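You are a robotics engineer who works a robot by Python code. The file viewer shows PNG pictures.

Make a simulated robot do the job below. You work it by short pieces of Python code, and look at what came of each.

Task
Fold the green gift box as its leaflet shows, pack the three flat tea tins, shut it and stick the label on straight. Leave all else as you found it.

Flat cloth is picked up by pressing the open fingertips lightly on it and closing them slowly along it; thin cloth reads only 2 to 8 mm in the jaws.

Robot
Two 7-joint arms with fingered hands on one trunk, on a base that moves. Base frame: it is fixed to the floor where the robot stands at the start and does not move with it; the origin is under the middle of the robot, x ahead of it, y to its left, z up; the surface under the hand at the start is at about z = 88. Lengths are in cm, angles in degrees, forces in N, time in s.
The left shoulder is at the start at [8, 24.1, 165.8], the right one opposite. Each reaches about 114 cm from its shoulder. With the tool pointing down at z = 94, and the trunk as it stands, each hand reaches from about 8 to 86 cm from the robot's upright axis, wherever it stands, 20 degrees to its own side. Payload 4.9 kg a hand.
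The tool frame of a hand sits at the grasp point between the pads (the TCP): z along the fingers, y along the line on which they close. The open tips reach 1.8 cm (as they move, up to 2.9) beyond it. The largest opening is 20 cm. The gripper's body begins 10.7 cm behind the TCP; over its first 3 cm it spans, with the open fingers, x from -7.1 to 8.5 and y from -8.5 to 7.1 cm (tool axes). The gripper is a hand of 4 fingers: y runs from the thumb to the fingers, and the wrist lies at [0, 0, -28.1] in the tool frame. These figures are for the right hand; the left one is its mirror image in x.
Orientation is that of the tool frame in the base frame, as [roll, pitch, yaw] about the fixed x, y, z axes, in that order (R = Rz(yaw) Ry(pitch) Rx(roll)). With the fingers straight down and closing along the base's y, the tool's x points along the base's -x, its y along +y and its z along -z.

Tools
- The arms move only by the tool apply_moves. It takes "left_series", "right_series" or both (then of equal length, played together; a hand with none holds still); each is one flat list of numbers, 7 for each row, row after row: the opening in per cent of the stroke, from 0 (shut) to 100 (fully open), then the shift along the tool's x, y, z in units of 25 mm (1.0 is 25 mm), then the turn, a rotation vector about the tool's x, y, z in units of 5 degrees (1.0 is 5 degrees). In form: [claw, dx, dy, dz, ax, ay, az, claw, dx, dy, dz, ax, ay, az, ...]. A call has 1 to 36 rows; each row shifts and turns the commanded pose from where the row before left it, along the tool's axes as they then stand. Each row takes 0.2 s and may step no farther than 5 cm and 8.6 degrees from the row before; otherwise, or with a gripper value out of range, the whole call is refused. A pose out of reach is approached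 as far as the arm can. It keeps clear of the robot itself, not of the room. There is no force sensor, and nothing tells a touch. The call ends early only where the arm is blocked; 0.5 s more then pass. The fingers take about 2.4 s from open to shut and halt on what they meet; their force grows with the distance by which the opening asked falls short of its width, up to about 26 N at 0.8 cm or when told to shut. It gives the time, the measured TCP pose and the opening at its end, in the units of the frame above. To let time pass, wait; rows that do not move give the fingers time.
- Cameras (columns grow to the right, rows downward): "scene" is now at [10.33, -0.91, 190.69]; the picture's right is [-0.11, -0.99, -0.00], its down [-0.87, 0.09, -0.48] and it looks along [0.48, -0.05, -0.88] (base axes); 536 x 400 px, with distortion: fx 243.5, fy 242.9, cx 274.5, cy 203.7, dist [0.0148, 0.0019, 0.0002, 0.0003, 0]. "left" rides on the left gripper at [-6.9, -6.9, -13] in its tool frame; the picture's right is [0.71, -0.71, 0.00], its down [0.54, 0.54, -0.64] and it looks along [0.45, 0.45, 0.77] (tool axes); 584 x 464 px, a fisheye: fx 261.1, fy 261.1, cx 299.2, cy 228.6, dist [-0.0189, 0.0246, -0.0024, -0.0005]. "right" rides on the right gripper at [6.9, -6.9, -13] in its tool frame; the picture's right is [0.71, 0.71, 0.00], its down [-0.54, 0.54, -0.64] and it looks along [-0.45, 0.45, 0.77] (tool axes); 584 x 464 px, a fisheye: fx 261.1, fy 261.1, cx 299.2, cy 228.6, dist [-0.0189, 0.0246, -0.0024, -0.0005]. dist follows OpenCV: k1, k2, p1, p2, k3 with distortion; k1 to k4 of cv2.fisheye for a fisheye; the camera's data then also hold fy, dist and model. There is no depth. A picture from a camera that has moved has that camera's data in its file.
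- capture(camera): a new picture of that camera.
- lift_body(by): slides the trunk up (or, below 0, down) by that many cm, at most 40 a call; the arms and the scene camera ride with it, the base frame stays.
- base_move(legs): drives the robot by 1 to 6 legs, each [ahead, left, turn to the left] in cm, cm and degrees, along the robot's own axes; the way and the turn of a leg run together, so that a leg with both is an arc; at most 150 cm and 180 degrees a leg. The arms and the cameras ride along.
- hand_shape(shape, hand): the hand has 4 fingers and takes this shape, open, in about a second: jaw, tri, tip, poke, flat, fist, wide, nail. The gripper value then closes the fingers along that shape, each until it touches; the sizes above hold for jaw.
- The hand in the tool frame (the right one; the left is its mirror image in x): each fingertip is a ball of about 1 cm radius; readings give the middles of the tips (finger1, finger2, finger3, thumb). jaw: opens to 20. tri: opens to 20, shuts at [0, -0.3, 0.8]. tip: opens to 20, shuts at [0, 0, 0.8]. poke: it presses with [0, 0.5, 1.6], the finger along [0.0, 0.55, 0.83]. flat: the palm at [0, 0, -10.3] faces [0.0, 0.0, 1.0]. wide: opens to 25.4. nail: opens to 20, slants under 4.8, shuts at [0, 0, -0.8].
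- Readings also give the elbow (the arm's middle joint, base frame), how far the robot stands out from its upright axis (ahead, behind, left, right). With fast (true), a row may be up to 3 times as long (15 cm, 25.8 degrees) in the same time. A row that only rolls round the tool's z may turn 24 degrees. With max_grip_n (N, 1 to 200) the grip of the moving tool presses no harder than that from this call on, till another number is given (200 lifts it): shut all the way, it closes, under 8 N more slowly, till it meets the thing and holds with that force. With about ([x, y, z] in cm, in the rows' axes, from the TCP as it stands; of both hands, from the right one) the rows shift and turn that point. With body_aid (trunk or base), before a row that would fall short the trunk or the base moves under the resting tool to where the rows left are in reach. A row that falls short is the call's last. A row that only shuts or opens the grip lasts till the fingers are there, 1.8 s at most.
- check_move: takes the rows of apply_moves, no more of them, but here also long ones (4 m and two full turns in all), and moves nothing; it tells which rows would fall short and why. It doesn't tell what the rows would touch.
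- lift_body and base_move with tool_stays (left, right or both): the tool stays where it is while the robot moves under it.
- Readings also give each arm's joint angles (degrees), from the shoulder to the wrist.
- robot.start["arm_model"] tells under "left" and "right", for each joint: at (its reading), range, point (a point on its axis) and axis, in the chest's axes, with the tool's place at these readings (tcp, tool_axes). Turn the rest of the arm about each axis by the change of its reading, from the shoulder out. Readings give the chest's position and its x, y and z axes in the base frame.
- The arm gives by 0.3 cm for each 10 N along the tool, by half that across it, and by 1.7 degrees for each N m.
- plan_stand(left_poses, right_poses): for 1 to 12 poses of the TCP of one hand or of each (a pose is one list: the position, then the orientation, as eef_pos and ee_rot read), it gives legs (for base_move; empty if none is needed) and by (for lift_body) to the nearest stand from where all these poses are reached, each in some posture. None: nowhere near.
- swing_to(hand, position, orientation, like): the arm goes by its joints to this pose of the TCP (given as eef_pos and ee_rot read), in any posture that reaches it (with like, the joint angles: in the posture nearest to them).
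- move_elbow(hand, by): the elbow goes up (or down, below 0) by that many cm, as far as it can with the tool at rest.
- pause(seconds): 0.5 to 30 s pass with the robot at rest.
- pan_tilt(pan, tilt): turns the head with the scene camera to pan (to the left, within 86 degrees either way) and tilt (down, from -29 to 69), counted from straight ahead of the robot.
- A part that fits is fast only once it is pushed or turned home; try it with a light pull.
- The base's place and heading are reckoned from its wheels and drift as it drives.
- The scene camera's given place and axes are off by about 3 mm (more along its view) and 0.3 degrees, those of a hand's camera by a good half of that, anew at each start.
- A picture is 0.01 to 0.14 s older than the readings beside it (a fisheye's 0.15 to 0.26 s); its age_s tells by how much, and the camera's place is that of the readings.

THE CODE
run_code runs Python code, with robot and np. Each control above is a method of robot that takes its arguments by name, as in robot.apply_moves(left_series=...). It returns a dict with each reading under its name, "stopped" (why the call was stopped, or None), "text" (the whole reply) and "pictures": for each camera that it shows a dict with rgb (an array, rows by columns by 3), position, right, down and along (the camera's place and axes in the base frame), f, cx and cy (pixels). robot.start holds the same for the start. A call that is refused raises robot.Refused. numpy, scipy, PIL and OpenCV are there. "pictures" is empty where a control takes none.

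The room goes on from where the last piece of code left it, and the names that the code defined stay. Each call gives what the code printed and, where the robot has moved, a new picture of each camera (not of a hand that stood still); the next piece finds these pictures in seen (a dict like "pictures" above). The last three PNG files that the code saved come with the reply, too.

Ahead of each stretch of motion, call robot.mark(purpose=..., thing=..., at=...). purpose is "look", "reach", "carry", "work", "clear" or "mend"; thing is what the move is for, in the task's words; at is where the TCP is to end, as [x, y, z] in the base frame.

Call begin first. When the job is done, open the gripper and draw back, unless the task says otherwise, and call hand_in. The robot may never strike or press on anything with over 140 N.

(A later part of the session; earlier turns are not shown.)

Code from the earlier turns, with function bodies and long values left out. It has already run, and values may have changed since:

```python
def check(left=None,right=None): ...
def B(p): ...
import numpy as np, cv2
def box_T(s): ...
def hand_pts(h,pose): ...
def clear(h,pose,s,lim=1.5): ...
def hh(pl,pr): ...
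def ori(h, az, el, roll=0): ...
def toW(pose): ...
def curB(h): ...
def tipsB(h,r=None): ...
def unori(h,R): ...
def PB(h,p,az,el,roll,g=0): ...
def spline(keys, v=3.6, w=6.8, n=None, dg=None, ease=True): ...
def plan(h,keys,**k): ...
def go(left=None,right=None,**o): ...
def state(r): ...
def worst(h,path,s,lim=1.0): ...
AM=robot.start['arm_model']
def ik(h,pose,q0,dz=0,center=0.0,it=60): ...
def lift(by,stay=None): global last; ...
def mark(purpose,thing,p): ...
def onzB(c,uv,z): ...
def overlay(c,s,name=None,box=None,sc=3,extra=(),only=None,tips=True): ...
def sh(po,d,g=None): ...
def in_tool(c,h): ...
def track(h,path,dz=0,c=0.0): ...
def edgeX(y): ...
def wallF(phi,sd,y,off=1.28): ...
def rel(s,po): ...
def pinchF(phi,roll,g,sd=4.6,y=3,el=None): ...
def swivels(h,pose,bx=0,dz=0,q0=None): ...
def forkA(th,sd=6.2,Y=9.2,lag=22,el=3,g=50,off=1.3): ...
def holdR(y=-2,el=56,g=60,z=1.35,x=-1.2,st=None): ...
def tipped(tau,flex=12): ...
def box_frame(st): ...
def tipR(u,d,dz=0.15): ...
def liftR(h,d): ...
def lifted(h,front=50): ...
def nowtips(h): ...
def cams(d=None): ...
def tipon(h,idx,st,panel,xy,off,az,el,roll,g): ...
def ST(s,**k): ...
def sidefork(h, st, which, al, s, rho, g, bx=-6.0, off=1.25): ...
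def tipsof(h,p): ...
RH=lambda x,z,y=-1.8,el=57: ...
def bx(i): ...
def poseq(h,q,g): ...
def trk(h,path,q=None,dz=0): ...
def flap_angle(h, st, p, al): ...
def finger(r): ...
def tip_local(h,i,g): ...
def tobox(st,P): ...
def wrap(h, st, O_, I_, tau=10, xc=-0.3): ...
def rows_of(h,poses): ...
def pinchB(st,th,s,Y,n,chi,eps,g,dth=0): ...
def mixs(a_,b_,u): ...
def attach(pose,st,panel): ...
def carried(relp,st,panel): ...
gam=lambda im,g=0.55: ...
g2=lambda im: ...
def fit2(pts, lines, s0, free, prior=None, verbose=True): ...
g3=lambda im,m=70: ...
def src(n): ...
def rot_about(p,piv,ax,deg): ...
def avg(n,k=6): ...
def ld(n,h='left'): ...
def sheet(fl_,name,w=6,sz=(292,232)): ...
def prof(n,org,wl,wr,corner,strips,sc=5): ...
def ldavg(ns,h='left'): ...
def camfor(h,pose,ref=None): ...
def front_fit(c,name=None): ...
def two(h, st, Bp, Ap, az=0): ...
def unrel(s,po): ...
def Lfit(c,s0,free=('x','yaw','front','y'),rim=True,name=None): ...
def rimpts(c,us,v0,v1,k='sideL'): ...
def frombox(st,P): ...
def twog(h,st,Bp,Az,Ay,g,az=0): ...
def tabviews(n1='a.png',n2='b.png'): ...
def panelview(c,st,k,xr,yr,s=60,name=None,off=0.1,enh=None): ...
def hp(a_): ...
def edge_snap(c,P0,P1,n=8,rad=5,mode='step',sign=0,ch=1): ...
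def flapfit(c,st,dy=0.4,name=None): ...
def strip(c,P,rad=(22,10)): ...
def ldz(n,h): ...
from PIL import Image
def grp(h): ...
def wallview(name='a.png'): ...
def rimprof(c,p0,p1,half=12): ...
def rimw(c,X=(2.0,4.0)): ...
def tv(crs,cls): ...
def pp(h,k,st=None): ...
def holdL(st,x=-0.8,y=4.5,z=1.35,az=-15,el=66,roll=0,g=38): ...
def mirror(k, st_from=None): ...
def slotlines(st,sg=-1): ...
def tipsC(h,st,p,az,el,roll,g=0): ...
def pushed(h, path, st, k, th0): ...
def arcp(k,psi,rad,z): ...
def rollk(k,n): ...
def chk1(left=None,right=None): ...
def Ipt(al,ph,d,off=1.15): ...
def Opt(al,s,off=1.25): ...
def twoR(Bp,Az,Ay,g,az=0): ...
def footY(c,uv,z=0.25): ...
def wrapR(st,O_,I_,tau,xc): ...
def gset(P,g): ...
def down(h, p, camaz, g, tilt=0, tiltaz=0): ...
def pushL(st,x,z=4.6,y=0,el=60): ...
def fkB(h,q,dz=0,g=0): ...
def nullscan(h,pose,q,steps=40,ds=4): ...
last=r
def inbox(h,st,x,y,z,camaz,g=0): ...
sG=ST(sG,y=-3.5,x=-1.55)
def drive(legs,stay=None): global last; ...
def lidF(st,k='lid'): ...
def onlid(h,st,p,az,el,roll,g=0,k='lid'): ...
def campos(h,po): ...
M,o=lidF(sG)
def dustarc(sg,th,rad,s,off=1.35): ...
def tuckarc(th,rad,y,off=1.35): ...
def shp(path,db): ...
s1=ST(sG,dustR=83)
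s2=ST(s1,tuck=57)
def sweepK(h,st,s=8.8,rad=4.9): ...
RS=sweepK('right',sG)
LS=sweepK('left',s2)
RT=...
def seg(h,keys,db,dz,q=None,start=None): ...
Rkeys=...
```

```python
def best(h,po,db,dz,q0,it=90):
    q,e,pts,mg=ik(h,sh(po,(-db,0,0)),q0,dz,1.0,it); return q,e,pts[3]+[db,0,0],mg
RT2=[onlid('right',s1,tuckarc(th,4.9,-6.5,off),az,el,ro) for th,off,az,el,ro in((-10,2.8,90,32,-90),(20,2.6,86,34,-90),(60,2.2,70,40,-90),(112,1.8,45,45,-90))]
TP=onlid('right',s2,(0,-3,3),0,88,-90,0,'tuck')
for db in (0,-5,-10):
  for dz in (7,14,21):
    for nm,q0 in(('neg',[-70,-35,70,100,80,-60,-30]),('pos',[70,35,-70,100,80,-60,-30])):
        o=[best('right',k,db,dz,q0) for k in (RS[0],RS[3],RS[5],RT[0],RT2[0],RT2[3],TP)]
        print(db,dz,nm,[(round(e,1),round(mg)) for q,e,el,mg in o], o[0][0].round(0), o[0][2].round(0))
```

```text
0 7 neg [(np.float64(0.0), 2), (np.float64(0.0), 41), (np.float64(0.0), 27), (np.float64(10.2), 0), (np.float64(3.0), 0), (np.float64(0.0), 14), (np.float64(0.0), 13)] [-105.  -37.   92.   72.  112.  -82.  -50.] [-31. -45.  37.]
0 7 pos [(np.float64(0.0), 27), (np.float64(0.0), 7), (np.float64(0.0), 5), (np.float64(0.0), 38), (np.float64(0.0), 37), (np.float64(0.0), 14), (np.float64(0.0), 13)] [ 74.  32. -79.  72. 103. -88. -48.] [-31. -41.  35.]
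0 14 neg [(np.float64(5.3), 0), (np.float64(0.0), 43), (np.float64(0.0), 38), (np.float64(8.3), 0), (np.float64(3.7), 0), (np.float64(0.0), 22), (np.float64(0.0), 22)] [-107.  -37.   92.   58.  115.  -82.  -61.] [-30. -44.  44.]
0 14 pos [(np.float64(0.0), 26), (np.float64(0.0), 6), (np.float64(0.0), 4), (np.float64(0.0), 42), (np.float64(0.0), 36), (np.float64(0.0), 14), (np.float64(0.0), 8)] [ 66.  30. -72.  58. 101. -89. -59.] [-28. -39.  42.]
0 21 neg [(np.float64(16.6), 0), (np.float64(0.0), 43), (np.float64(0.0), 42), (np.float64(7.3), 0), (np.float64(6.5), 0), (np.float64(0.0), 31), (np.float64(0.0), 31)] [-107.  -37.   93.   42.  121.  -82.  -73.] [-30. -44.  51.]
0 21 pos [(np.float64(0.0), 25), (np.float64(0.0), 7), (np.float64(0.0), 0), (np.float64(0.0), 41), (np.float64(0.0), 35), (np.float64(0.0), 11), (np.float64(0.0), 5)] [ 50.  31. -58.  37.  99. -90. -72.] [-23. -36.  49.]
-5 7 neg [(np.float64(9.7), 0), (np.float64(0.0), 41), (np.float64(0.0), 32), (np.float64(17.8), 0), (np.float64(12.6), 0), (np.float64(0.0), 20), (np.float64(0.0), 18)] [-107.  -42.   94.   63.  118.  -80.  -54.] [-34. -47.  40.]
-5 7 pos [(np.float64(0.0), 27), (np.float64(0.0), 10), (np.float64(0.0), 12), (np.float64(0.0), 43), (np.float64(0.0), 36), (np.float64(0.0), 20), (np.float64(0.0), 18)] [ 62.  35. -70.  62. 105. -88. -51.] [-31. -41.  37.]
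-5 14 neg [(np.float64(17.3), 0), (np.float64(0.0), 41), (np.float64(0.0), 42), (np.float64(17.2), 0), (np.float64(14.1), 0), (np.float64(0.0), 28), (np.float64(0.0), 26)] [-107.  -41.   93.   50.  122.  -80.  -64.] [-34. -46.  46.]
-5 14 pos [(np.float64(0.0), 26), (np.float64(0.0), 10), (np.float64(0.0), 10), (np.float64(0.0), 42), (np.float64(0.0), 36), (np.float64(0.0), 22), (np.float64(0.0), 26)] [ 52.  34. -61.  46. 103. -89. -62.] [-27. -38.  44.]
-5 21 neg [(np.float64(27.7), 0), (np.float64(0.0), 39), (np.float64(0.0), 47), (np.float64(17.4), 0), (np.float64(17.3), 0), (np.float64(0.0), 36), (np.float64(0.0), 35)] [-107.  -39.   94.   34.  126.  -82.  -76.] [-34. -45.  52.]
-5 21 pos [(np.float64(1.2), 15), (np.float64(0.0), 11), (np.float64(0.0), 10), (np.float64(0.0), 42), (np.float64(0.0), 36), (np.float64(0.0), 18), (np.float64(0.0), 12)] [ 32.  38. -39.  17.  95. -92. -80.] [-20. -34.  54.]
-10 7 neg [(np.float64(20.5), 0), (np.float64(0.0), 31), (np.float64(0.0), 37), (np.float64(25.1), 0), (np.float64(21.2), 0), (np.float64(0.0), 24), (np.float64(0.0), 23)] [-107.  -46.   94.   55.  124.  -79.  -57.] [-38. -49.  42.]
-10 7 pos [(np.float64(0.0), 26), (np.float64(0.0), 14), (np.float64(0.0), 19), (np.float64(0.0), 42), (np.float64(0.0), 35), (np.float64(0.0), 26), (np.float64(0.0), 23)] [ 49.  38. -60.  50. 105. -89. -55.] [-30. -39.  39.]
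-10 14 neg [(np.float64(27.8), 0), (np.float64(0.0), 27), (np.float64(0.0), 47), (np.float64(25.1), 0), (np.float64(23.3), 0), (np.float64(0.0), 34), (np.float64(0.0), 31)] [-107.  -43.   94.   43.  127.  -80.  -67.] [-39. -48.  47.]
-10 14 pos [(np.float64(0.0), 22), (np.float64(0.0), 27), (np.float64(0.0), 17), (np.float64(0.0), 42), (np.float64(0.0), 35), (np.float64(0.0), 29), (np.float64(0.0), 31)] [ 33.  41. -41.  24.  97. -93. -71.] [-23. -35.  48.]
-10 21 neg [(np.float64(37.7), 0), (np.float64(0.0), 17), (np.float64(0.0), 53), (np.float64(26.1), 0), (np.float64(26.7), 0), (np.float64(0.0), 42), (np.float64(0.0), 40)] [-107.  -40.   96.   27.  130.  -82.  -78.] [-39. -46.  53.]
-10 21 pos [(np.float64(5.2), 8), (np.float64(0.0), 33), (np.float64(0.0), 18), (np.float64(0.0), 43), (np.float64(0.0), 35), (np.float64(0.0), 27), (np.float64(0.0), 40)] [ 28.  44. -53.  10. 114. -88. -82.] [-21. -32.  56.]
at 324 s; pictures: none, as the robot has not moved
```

```python
mark('carry','purple tea tin',(-1.7,-4.5,5.3))
r=lift(10)
if not r['stopped']: r=drive([[-10,0,0]])
cS=avg('scene',4); cSu=dict(cS,rgb=cS['rgb'].astype(np.uint8))
im=overlay(cSu,sG,'b.png',box=(190,130,370,270),sc=6)
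print(r['left_fingertips'])
```

```text
t 326.1 stopped None chest z 163.57
left [33.64 19.77 15.2 ] [  9.4  88.5 115.3] gap 8.57 err [ 0.16  0.27 -0.1 ] 0.5 elbow [-9. 24. 44.] q [-9.2, 39.3, 6.3, 56.6, -4.3, -94.1, 34.0]
right [  3.08 -33.24  23.96] [  49.9   35.1 -119.9] gap 2.1 err [ 0.33  0.37 -0.04] 0.2 elbow [-50. -35.  34.] q [-47.7, -24.7, 74.3, 111.8, 75.4, -82.2, -52.5]
[12.36, -8.86, 12.4]
t 327.8 stopped None chest z 163.57
left [23.26 20.19 15.38] [  7.2  88.4 113.2] gap 8.57 err [0.02 0.27 0.08] 0.7 elbow [-19.  24.  44.] q [-9.2, 39.3, 6.3, 56.5, -4.3, -94.1, 34.0]
right [ -7.29 -32.96  24.11] [  50.    35.2 -120. ] gap 2.1 err [0.03 0.33 0.11] 0.3 elbow [-60. -35.  35.] q [-47.7, -24.7, 74.4, 111.8, 75.4, -82.2, -52.5]
[[-4.72, 0.32, 0.73], [-0.26, 4.64, 0.71], [4.94, -0.18, 0.71], [0.05, -5.27, 0.65]]
at 328 s; pictures: scene, right, left, b.png
```

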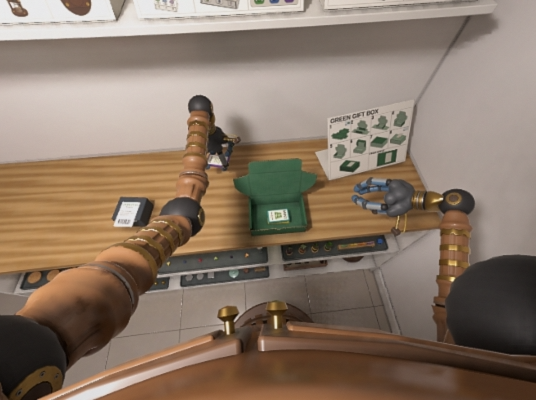

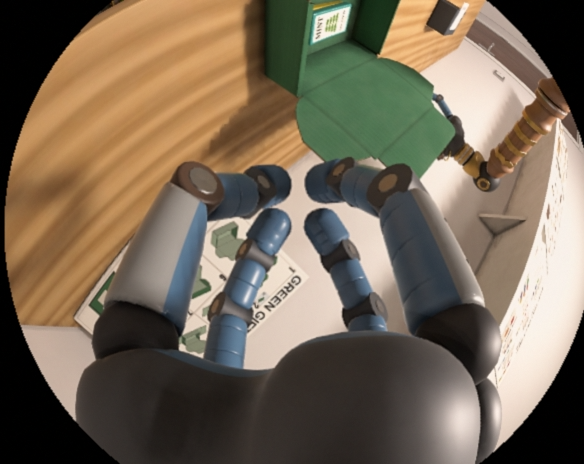

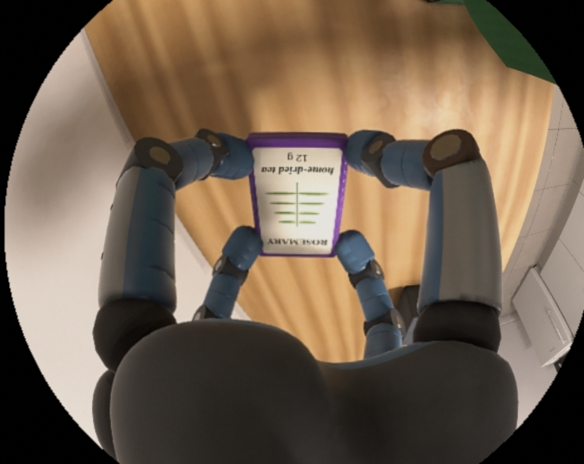

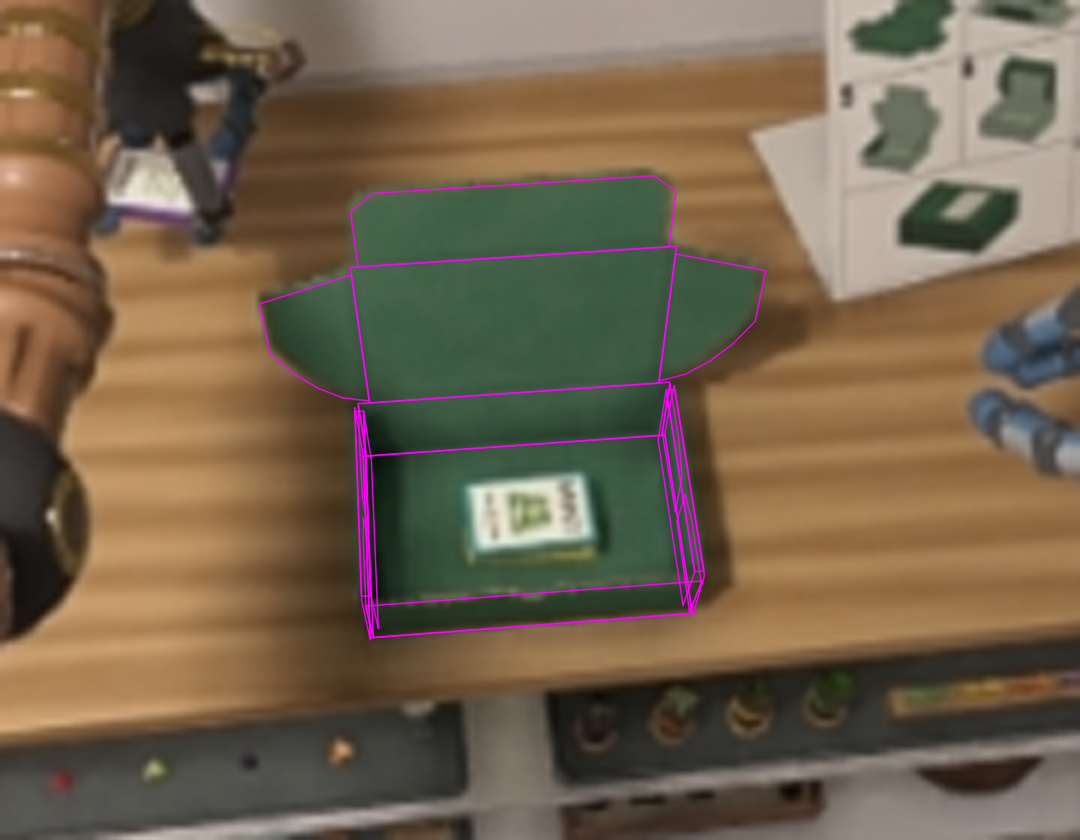

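```python
LP3=rel(sG,down('left',(-0.15,-0.9,4.72),-90,0,1.5,16))
LK=[down('left',(9,27.5,13.5),-104,0,1,0),down('left',(-1.5,21,12.5),-99,0,1,0),inbox('left',sG,-0.9,5,11.7,-90),inbox('left',sG,-0.3,-0.7,9,-90),sh(LP3,(0,0,1.2))]
Lp=plan('left',LK,v=3.2); print(len(Lp),worst('left',Lp,sG,3.5),chk1(Lp))
Q,E,err,mg=trk('left',Lp); print(Q[-1].round(0),mg)
print(min((hh(a,curB('right')) if np.isscalar(hh(a,curB('right'))) else hh(a,curB('right'))[0]) for a in Lp))
```

```text
20 {'tuck': (2.5, 59, 18), 'lid': (2.43, 59, 19)} every row is in reach
[-31.  17.  -4.  79.   0. -96.  78.] 6.655787792781538
15.5
at 328 s; pictures: scene
```

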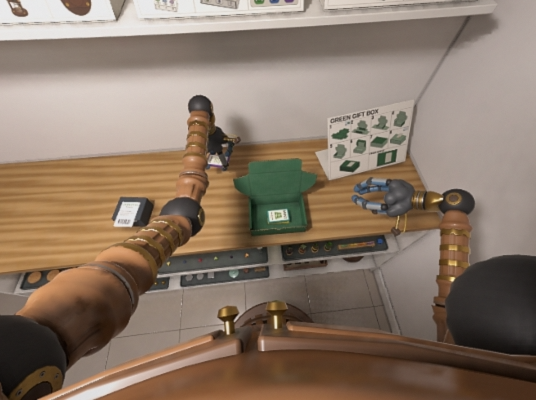

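```python
mark('carry','purple tea tin',LP3[0])
r=go(Lp)
cL=avg('left',3); Image.fromarray(cL['rgb'].astype(np.uint8)[0:360,100:500]).resize((1200,1080),Image.BICUBIC).save('a.png')
```

```text
t 332.2 stopped None chest z 163.48
left [-1.7  -4.3   6.31] [ 21.4  88.3 114.4] gap 8.58 err [ 0.07  0.1  -0.41] 0.4 elbow [-36.  20.  34.] q [-30.4, 16.3, -5.2, 80.6, 0.0, -95.7, 78.4]
right [ -7.07 -33.03  24.03] [  50.1   35.2 -119.9] gap 2.1 err [0.24 0.26 0.03] 0.3 elbow [-60. -34.  35.] q [-47.7, -24.7, 74.3, 111.9, 75.3, -82.2, -52.4]
at 332 s; pictures: scene, left, a.png
```

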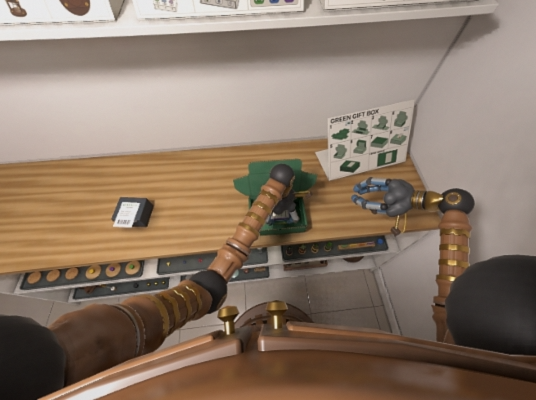

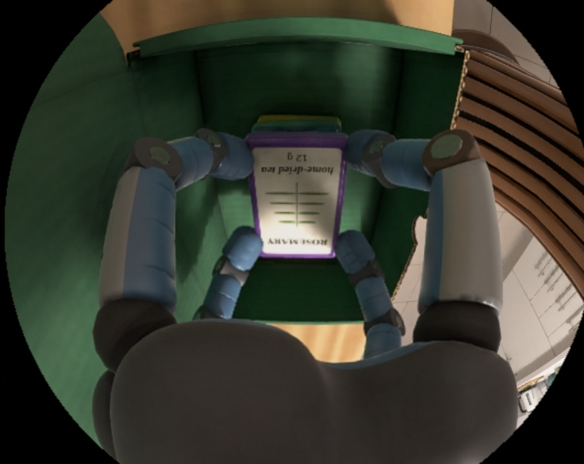

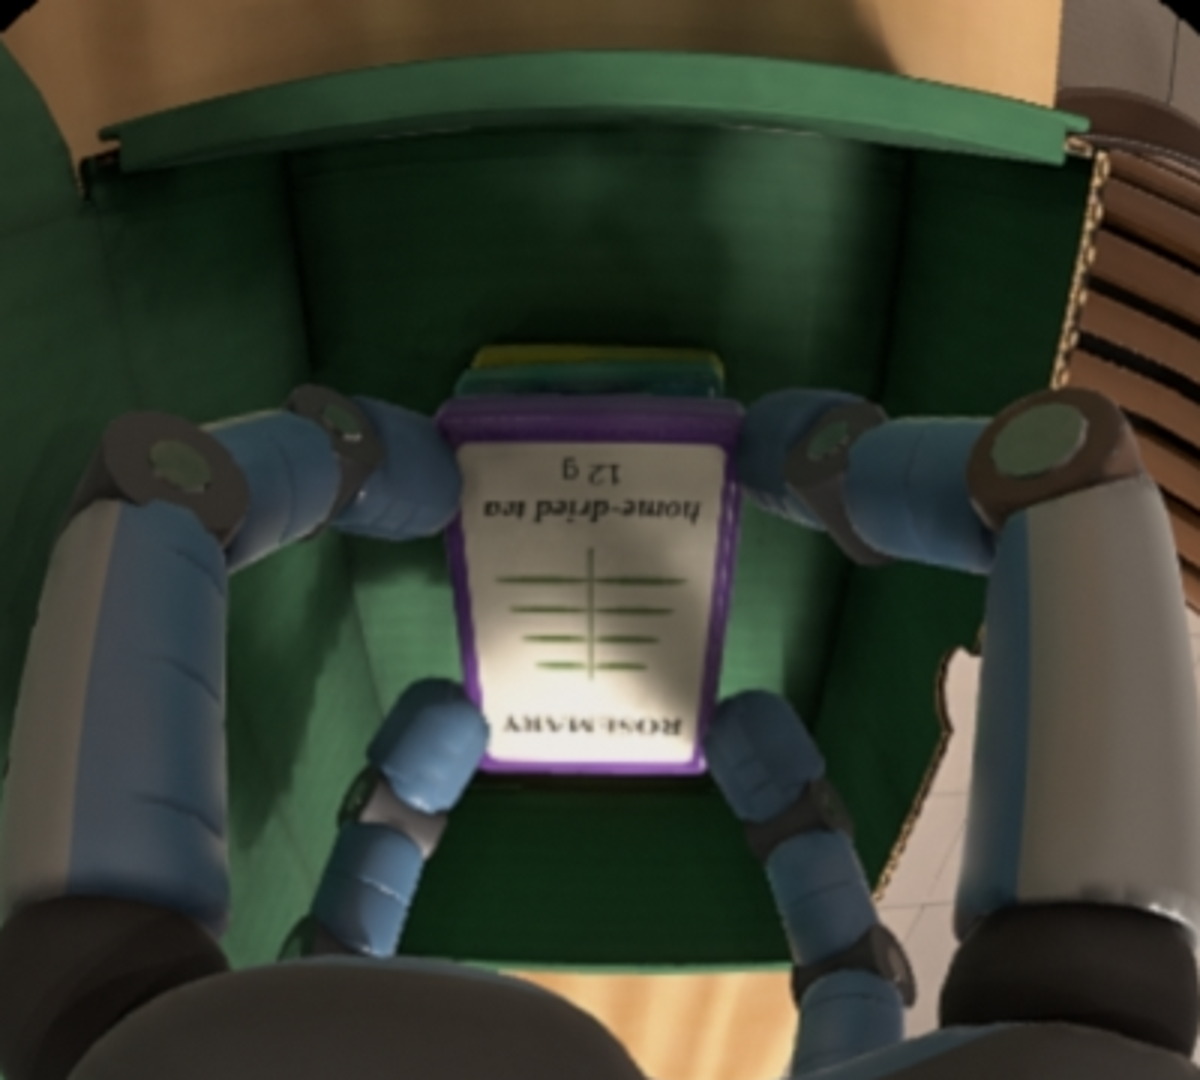

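```python
mark('carry','purple tea tin',LP3[0])
LPd=sh(LP3,(0,0,0.25))
r=go([sh(LPd,(0,0,0.4)),LPd,LPd])
mark('clear','purple tea tin',LP3[0])
r=go([sh(LPd,(0,0,0),54)]*2)
cL=avg('left',3); Image.fromarray(cL['rgb'].astype(np.uint8)[0:360,100:500]).resize((1200,1080),Image.BICUBIC).save('a.png')
```

```text
t 333.0 stopped None chest z 163.48
left [-1.58 -4.23  5.42] [ 18.4  88.3 111.4] gap 8.58 err [ 0.19  0.16 -0.35] 0.3 elbow [-36.  20.  34.] q [-30.4, 16.2, -5.2, 79.4, 0.0, -94.3, 78.4]
right [ -7.05 -33.03  24.01] [  50.1   35.1 -119.9] gap 2.1 err [0.26 0.26 0.01] 0.2 elbow [-60. -34.  34.] q [-47.7, -24.7, 74.4, 111.9, 75.3, -82.2, -52.4]
t 334.4 stopped None chest z 163.48
left [-1.58 -4.23  5.45] [ 15.4  88.2 108.4] gap 10.8 err [ 0.19  0.16 -0.32] 0.4 elbow [-36.  20.  34.] q [-30.4, 16.2, -5.1, 79.5, 0.0, -94.4, 78.4]
right [ -7.05 -33.03  24.01] [  50.1   35.1 -119.9] gap 2.1 err [0.26 0.26 0.01] 0.2 elbow [-60. -34.  34.] q [-47.7, -24.7, 74.4, 111.9, 75.3, -82.2, -52.4]
at 334 s; pictures: scene, left, a.png
```

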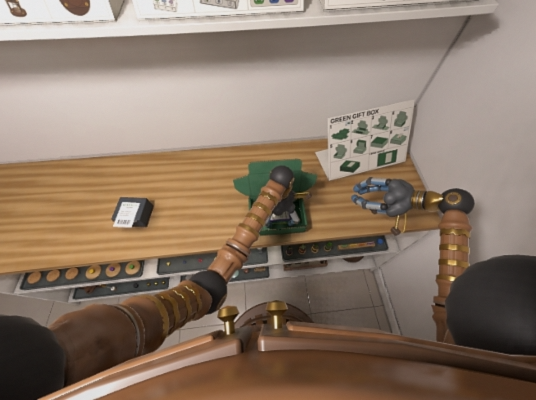

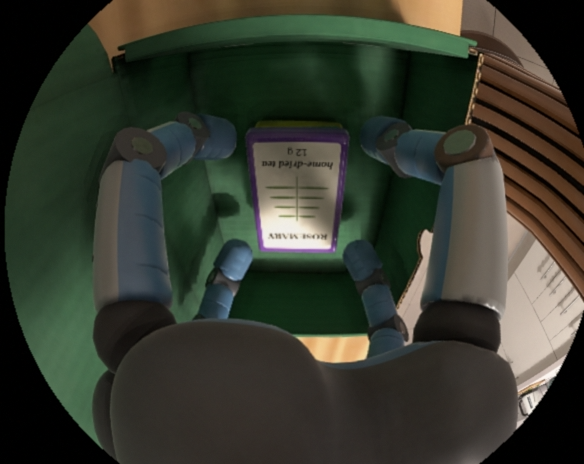

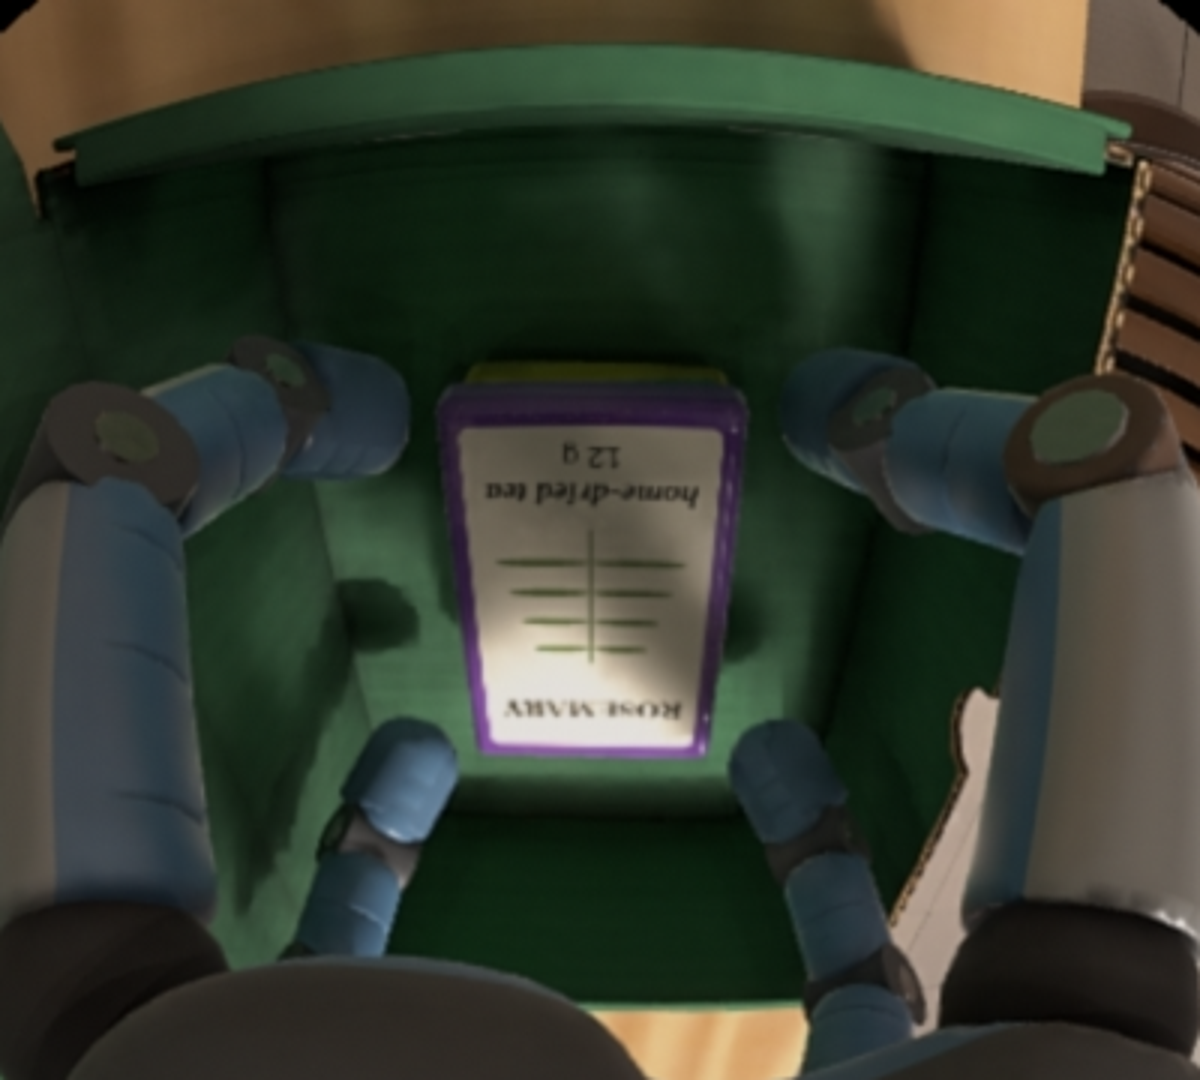

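```python
LO=curB('left')
LPIN=onlid('left',sG,(0,8.3,7.0),-90,20,90,30)
def lkeys(a,b,c):
    return [sh(LO,(-0.3,0.3,4.6)), [np.array(a[0],float),ori('left',*a[1]),46], [np.array(b[0],float),ori('left',*b[1]),34], sh(LPIN,c), sh(LPIN,(0.25,5,0.8)), LPIN]
LK=lkeys(((-2.8,4,14.5),(-92,80,25)),((0,15.5,17),(-90,45,70)),(0.2,12,1.9))
Lp=plan('left',LK); print(len(Lp),worst('left',Lp,sG,2.5),chk1(Lp))
Q,E,err,mg=trk('left',Lp); print(Q[::3].round(0),Q[-1].round(0),E[-1].round(0),mg)
print(unori('left',ori('left',-92,89,25)),campos('left',LK[1]),campos('left',LO))
# joint-linear swing of the right arm
R0=onlid('right',sG,(1.5,-24,11.5),84,20,-90,0); print(R0[0])
q0=np.array(last['right_joint angles']); q1,e,el,mg=best('right',R0,0,0,[49,38,-60,50,105,-89,-55]); print(q1.round(0),e,el.round(0),mg)
for u in np.linspace(0,1,9):
    p=fkB('right',q0+(q1-q0)*u,0,5); C_,r_=hand_pts('right',p); print(round(u,2),p[0].round(1),unori('right',p[1]).round(0),(C_[:,2]-r_).min().round(1),(C_[:,0]+r_).max().round(1),clear('right',p,sG,6))
```

```text
26 {'front': (1.78, 53, 0), 'back': (2.47, 39, 0), 'lid': (1.74, 41, 24), 'dustL': (0.61, 27, 18)} every row is in reach
[[ -30.   16.   -5.   80.    0.  -94.   78.]
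 [ -30.   16.   -5.   87.    1. -102.   77.]
 [ -23.   11.   -3.   98.    7. -105.   54.]
 [ -17.    7.    0.  103.   15. -106.   31.]
 [ -10.    5.    5.  105.   27. -105.    7.]
 [  -4.    6.   10.   99.   41. -105.  -16.]
 [   2.   14.   14.   80.   55. -106.  -38.]
 [   5.   24.   15.   57.   59. -107.  -55.]
 [  -2.   23.   14.   58.   62. -100.  -53.]] [ -5.  22.  14.  58.  63. -96. -52.] [-30.  28.  36.] 7.587251358381252
[-92.  89.  25.] [-7.14660065 -2.30418046 28.83821368] [ -2.5712655  -14.22030127  18.69486322]
[  7.97829565 -28.74322791  18.8928795 ]
[ 58.  41. -64.  50. 106. -91. -55.] 2.1491797712120404e-08 [-32. -43.  43.] 24.15438239723734
0.0 [ -7.6 -32.9  24.3] [  50.   35. -120.] 21.6 -5.3 {}
0.12 [ -6.5 -21.8  20.2] [  59.   24. -106.] 16.7 -4.2 {}
0.25 [ -2.9 -11.9  20.8] [  65.   12. -100.] 16.4 -0.0 {}
0.38 [ 2.  -4.9 24.1] [ 70.   3. -98.] 17.5 5.4 {'lid': (2.09, 33), 'tuck': (2.42, 33), 'dustR': (2.8, 31)}
0.5 [ 6.7 -1.6 27.7] [ 75.  -1. -98.] 20.0 10.8 {'lid': (-0.35, 60), 'tuck': (-1.49, 60), 'dustR': (0.34, 60)}
0.62 [10.4 -2.1 29.6] [ 80.  -1. -98.] 22.0 15.3 {'lid': (-0.06, 61), 'tuck': (-1.71, 61), 'dustR': (0.66, 61)}
0.75 [12.5 -6.6 28.6] [ 83.   4. -97.] 22.1 18.2 {'lid': (1.18, 44), 'tuck': (-1.02, 45), 'dustR': (1.93, 44)}
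0.88 [ 12.2 -15.5  24.7] [ 84.  11. -92.] 19.9 18.2 {'lid': (2.2, 53), 'tuck': (1.53, 11), 'dustR': (1.12, 47)}
1.0 [  8.  -28.7  18.9] [ 83.  20. -84.] 15.5 13.9 {'dustR': (5.29, 13)}
at 334 s; pictures: scene
```

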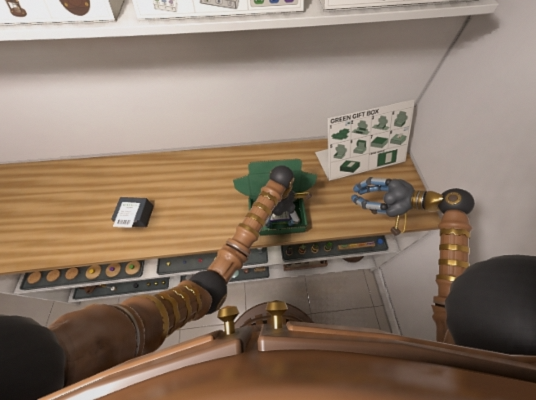

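```python
Rp=plan('right',[R0,RS[0]]); print(check(None,[toW(p) for p in Rp]))
q0=np.array(last['right_joint angles'])
for nm,po in (('now',curB('right')),('in',PB('right',(-7,-26,22),52,32,-112,5)),('in2',PB('right',(-6,-23,20),55,30,-108,0)),('in3',PB('right',(-8,-23,20),58,28,-105,0))):
    Q,E,err,mg=trk('right',plan('right',[po]))
    print(nm,Q[-1].round(0),E[-1].round(1))
    for L_ in nullscan('right',po,Q[-1],60,2):
        zs=[l[1][2] for l in L_]; i=int(np.argmin(zs)); print('    ',len(L_),i,L_[i])
```

```text
right hand would fall short: row 6, 7, 8, 9, 10 (row 6: joint 1 at its end (1 is at the shoulder); short by 2.5 cm and 4.0 degrees; another posture of the arm reaches the last pose; with body_aid the robot looks for a place from which the rows are in reach)
right fingertips at the last pose, as now bent (base frame): [[83.6, -16.1, 105.2], [86.4, -15.7, 104.9], [86.2, -16.6, 102.2], [83.4, -17.0, 102.5]]
now [-49. -24.  76. 111.  76. -83. -53.] [-59.8 -34.9  34.3]
     57 12 (array([ -19.,   -4.,   63.,  111.,   61., -103.,  -61.]), array([-51.2, -23. ,  30.7]), 12)
     20 0 (array([-51., -27.,  75., 111.,  77., -80., -52.]), array([-60.5, -36.3,  35. ]), 35)
in [-41. -24.  61. 112.  74. -77. -46.] [-61.1 -32.2  33.7]
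     51 20 (array([ 20.,  -8.,  17., 112.,  61., -98., -55.]), array([-53.8, -19.3,  30.6]), 17)
     23 0 (array([-43., -25.,  62., 112.,  76., -75., -46.]), array([-61.5, -33.5,  34.2]), 35)
in2 [-42. -22.  60. 108.  75. -76. -46.] [-59.8 -31.5  33.2]
     51 20 (array([ 20.,  -8.,  14., 108.,  62., -95., -54.]), array([-53.8, -19.1,  30.6]), 20)
     26 0 (array([-45., -24.,  60., 108.,  77., -74., -46.]), array([-60.2, -32.8,  33.6]), 39)
in3 [-41. -23.  59. 108.  79. -78. -48.] [-60.8 -31.7  33.5]
     50 22 (array([  27.,   -9.,   10.,  108.,   64., -100.,  -55.]), array([-53.7, -18.5,  30.6]), 15)
     26 0 (array([-43., -25.,  60., 108.,  81., -76., -47.]), array([-61.1, -33. ,  34. ]), 39)
at 334 s; pictures: scene
```

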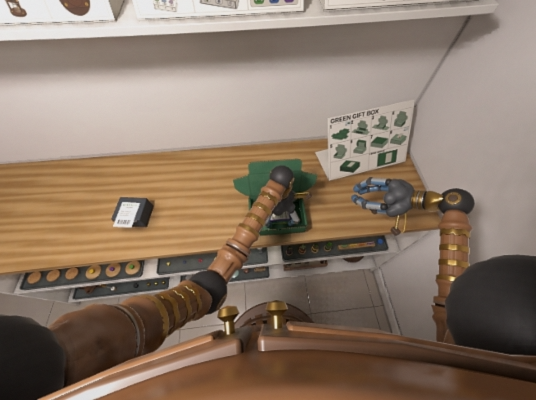

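```python
for qs in ([-19.,-4,63,111,61,-103,-61],[-33,-9,73,111,64,-97,-59]):
    q,e,_,_=ik('right',curB('right'),qs)
    Q,E,err,mg=trk('right',plan('right',[R0]+RS),q); print(Q[::2].round(0),err,mg)
LK=[sh(LO,(-0.3,0.3,4.6)), [np.array((-2.8,4,14.5)),ori('left',-92,80,25),46], [np.array((-1,16,17.)),ori('left',-90,45,70),34], sh(LPIN,(-0.5,13,2.0)), sh(LPIN,(0.3,7,1.0)), LPIN]
Lp=plan('left',LK); print(len(Lp),worst('left',Lp,sG,2.5),chk1(Lp))
```

```text
[[ -19.   -4.   63.  111.   61. -103.  -61.]
 [   5.   11.   43.   96.   53. -115.  -61.]
 [  27.   19.   14.   77.   58. -115.  -55.]
 [  27.   28.   10.   57.   58. -114.  -57.]
 [  24.   32.    9.   46.   59. -110.  -60.]
 [  20.   29.    9.   48.   61. -108.  -60.]
 [  17.   11.   13.   77.   66. -102.  -46.]
 [  13.   -1.   12.   93.   67.  -88.  -36.]
 [  10.   -9.    8.  102.   62.  -73.  -27.]
 [   8.  -12.    4.  106.   54.  -61.  -17.]] 1.1755368401550448 0.0
[[ -34.   -8.   74.  111.   64.  -99.  -59.]
 [   5.   11.   43.   96.   53. -115.  -61.]
 [  27.   19.   14.   77.   58. -115.  -55.]
 [  27.   28.   10.   57.   58. -114.  -57.]
 [  24.   32.    9.   46.   59. -110.  -60.]
 [  20.   29.    9.   48.   61. -108.  -60.]
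 [  17.   11.   13.   77.   66. -102.  -46.]
 [  13.   -1.   12.   93.   67.  -88.  -36.]
 [  10.   -9.    8.  102.   62.  -73.  -27.]
 [   8.  -12.    4.  106.   54.  -61.  -17.]] 1.2001109137750192 0.0
26 {'front': (1.79, 53, 0), 'back': (2.49, 39, 0), 'lid': (1.68, 41, 24), 'dustL': (1.26, 64, 25)} every row is in reach
at 334 s; pictures: scene
```

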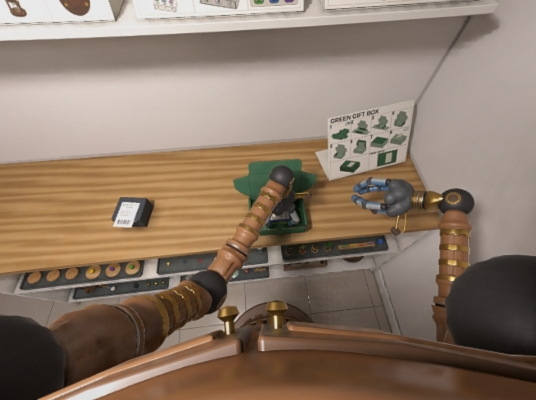

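```python
mark('reach','lid of the gift box',LPIN[0])
i=20
r=go(Lp[:i],max_grip_n=200)
cL=avg('left',3); cLu=dict(cL,rgb=cL['rgb'].astype(np.uint8))
im=overlay(cLu,sG,'a.png',sc=2)
cS=avg('scene',4); cSu=dict(cS,rgb=cS['rgb'].astype(np.uint8)); im=overlay(cSu,sG,'b.png',box=(190,130,370,270),sc=5)
print([tobox(sG,p[0]).round(1) for p in Lp[i-1:]])
```

```text
t 339.1 stopped None chest z 163.53
left [ 6.68 18.3  16.4 ] [-94.6  20.6  84. ] gap 6.05 err [ 0.04  0.24 -0.26] 0.7 elbow [-30.  32.  36.] q [5.8, 21.8, 15.8, 62.0, 59.6, -109.1, -54.5]
right [ -7.1 -32.9  24.1] [  50.1   35.1 -119.9] gap 2.1 err [0.21 0.39 0.1 ] 0.2 elbow [-60. -35.  35.] q [-47.7, -24.7, 74.5, 111.8, 75.4, -82.2, -52.5]
[array([ 7.1, 21.9, 16.7]), array([ 7.9, 21.7, 16.5]), array([ 8.5, 18.9, 16. ]), array([ 8.8, 15.7, 15.5]), array([ 8.9, 13.3, 15.2]), array([ 9. , 11.1, 14.8]), array([ 8.9,  9.1, 14.6])]
at 339 s; pictures: scene, left, a.png, b.png
```

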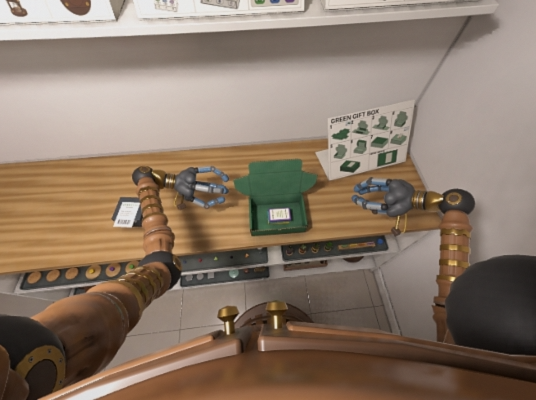

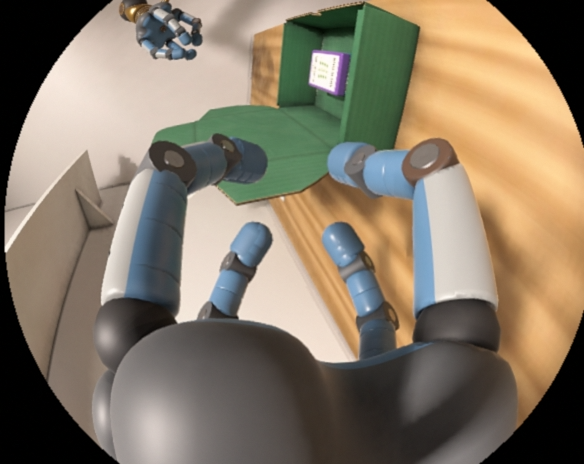

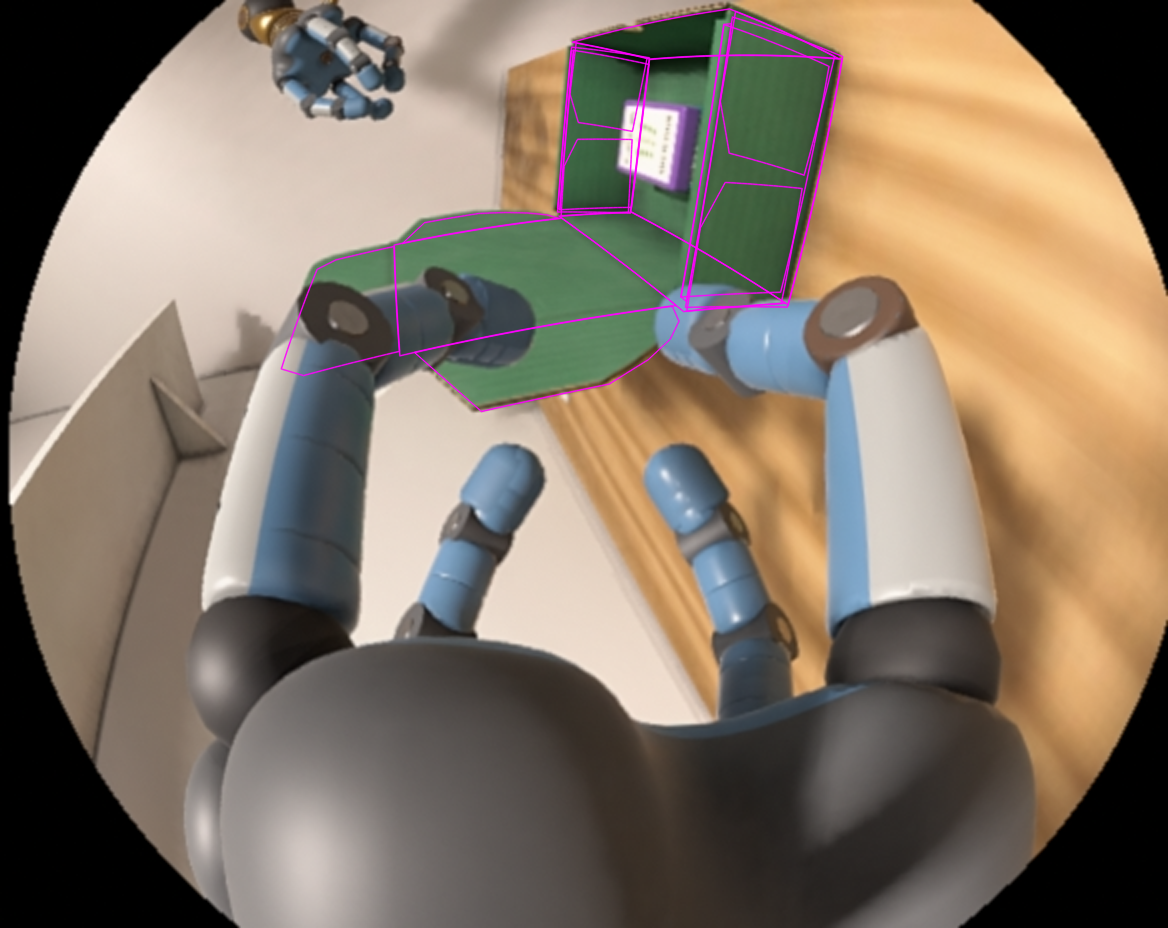

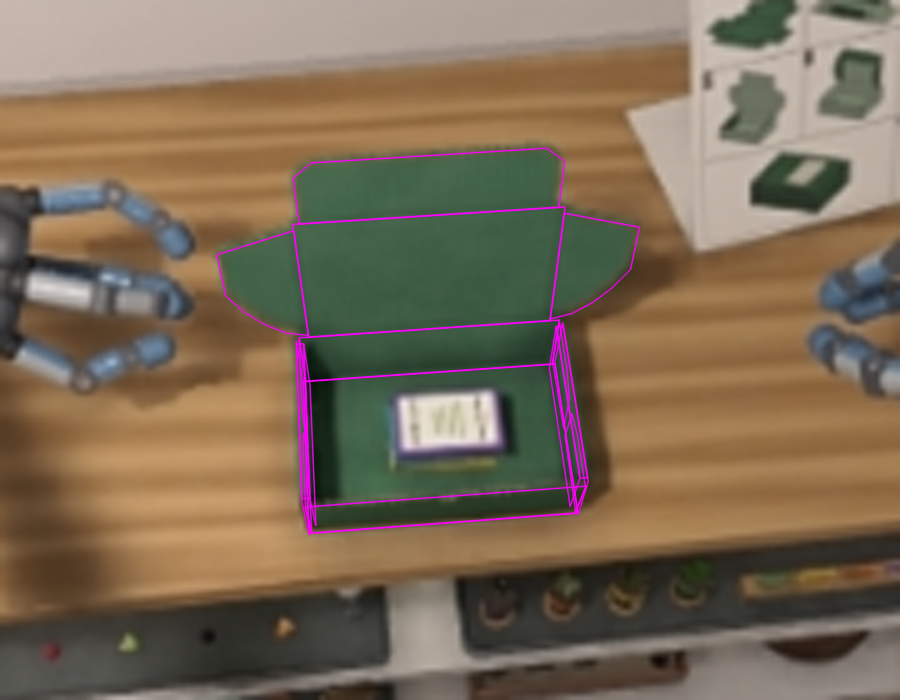

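```python
rest=Lp[i:]
rest=[[p[0]+[0,-0.2,0.2],p[1],g] for p,g in zip(rest,(30,30,28,24,18,10))]
LPINc=sh(LPIN,(0,-0.2,0.2),0)
mark('reach','lid of the gift box',LPINc[0])
r=go(rest+[LPINc]*2)
print(tobox(sG,tipsB('left')).round(2))
mark('reach','right dust flap',R0[0])
r=robot.move_elbow(hand='right',by=-4); last=r; state(r)
Rp=plan('right',[R0,RS[0]]); print(check(None,[toW(p) for p in Rp+spline(RS)]))
```

```text
t 342.4 stopped None chest z 163.46
left [ 8.08  5.34 14.45] [-94.7  20.2  84. ] gap 0.97 err [ 0.33  0.43 -0.32] 0.5 elbow [-30.  28.  36.] q [-5.2, 21.3, 13.7, 59.6, 63.3, -96.2, -51.9]
right [ -7.04 -32.82  23.98] [  50.1   35.1 -119.9] gap 2.1 err [ 0.27  0.47 -0.02] 0.2 elbow [-60. -35.  35.] q [-47.7, -24.7, 74.4, 111.8, 75.4, -82.2, -52.5]
[[ 8.34  8.79 15.03]
 [ 9.91  8.33 14.92]
 [ 9.87  8.87 13.6 ]
 [ 8.24  8.9  13.48]]
t 344.2 stopped None chest z 163.48
left [ 8.1   5.37 14.44] [-94.7  20.2  84.2] gap 0.96 err [ 0.35  0.46 -0.33] 0.6 elbow [-30.  28.  36.] q [-5.3, 21.3, 13.7, 59.7, 63.3, -96.3, -52.0]
right [ -7.05 -32.81  23.98] [  50.1   35.1 -119.9] gap 2.1 err [ 0.27  0.48 -0.02] 0.2 elbow [-52. -24.  31.] q [-22.8, -6.5, 64.8, 111.8, 62.8, -101.3, -59.8]
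every row is in reach
right fingertips at the last pose, as now bent (base frame): [[76.2, -8.2, 105.8], [78.4, -9.9, 105.6], [77.4, -10.9, 103.1], [75.2, -9.2, 103.3]]
at 344 s; pictures: scene, left
```

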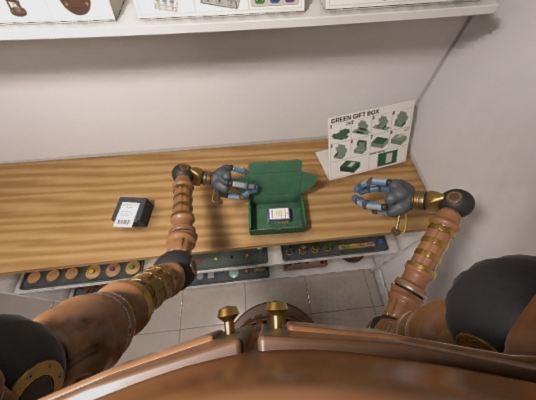

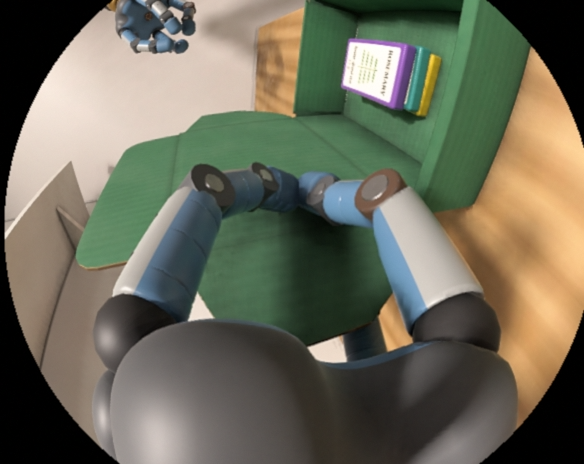

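```python
cS=avg('scene',4); cSu=dict(cS,rgb=cS['rgb'].astype(np.uint8))
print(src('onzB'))
im=overlay(cSu,None,'b.png',box=(300,80,440,200),sc=7)
for uv,z in (((334,178),0),((406,162),0),((328,118),26),((415,100),26),((328,118),22),((415,100),22)): print(uv,z,np.round(onzB(cS,uv,z),1))
for k in [R0]+RS[:2]+RT2[:2]:
    C_,r_=hand_pts('right',k); m=(C_[:,1]<-27); j=np.argmax((C_[:,0]+r_)*m); print((C_[j]).round(1),r_[j],(k[0]-28.1*k[1][:,2]).round(1))
```

```text
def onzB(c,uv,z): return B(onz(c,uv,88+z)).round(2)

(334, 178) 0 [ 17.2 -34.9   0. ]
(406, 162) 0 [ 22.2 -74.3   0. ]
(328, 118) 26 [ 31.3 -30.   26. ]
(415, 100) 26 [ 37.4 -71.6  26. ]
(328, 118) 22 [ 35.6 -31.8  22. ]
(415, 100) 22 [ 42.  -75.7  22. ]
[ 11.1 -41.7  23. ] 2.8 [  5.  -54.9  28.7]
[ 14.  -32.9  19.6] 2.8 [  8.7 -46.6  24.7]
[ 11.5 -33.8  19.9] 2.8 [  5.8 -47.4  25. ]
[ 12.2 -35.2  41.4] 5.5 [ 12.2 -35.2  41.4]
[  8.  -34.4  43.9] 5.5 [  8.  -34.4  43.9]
at 344 s; pictures: b.png
```

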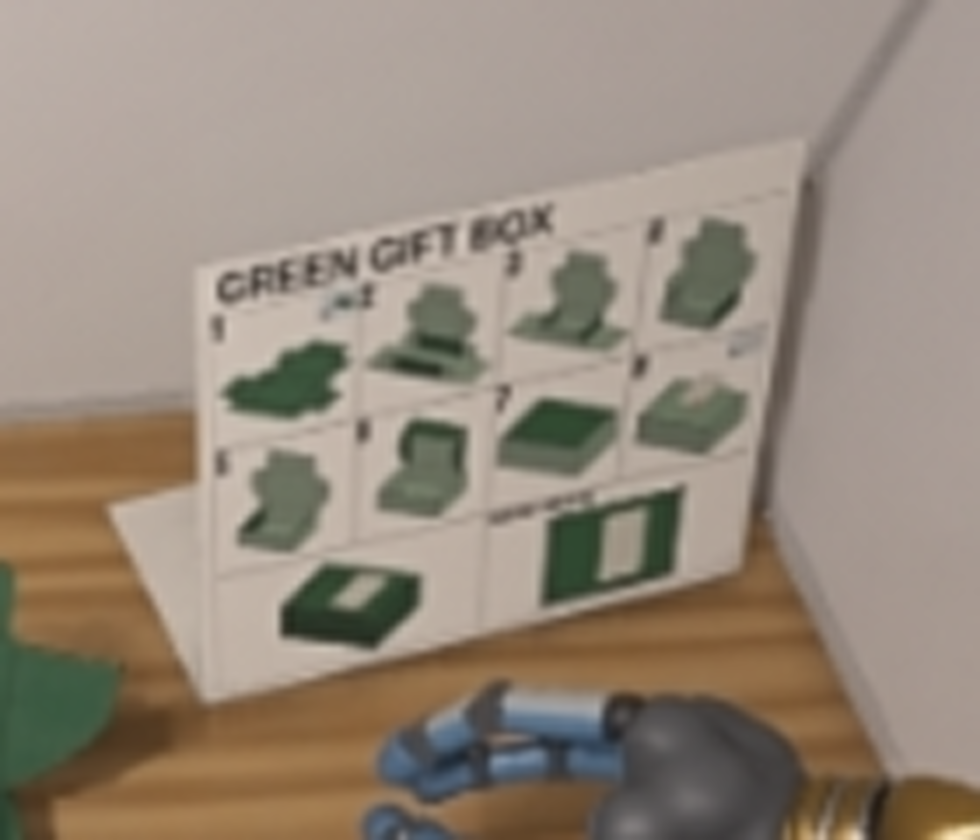

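```python
RS=sweepK('right',sG)
R0=onlid('right',sG,(1.0,-22.5,11),80,20,-95,0)
Rp=plan('right',[R0,RS[0]]); print(len(Rp),worst('right',Rp,sG,3),chk1(None,Rp))
M,o=lidF(sG); LPP=sh(LPINc,-0.4*M[:,2])
Lq=plan('left',[LPP],n=len(Rp))
mark('reach','right dust flap',RS[0][0])
r=go(Lq,Rp)
print(tobox(sG,tipsB('left')).round(2)); print(tobox(sG,tipsB('right')).round(2))
cR=avg('right',3); cRu=dict(cR,rgb=cR['rgb'].astype(np.uint8)); im=overlay(cRu,sG,'a.png',sc=2)
```

```text
8 {'dustR': (-0.14, 8, 7)} every row is in reach
t 346.9 stopped None chest z 163.5
left [ 7.98  5.2  14.35] [-94.6  20.1  84.4] gap 0.96 err [ 0.27  0.29 -0.02] 0.8 elbow [-30.  28.  35.] q [-5.3, 21.0, 13.7, 59.8, 63.5, -96.1, -52.3]
right [ 10.1  -19.59  16.  ] [ 86.9  18.2 -83.9] gap 0.01 err [0.07 0.35 0.02] 0.3 elbow [-26. -26.  39.] q [11.4, 31.2, 26.1, 46.8, 49.8, -111.3, -63.1]
[[ 8.23  8.47 15.  ]
 [ 9.92  8.23 14.84]
 [ 9.78  8.73 13.5 ]
 [ 8.18  8.81 13.43]]
[[ 11.82 -14.36  16.45]
 [ 13.26 -14.4   16.33]
 [ 13.03 -14.87  14.97]
 [ 11.66 -14.9   15.09]]
at 347 s; pictures: scene, right, a.png
```

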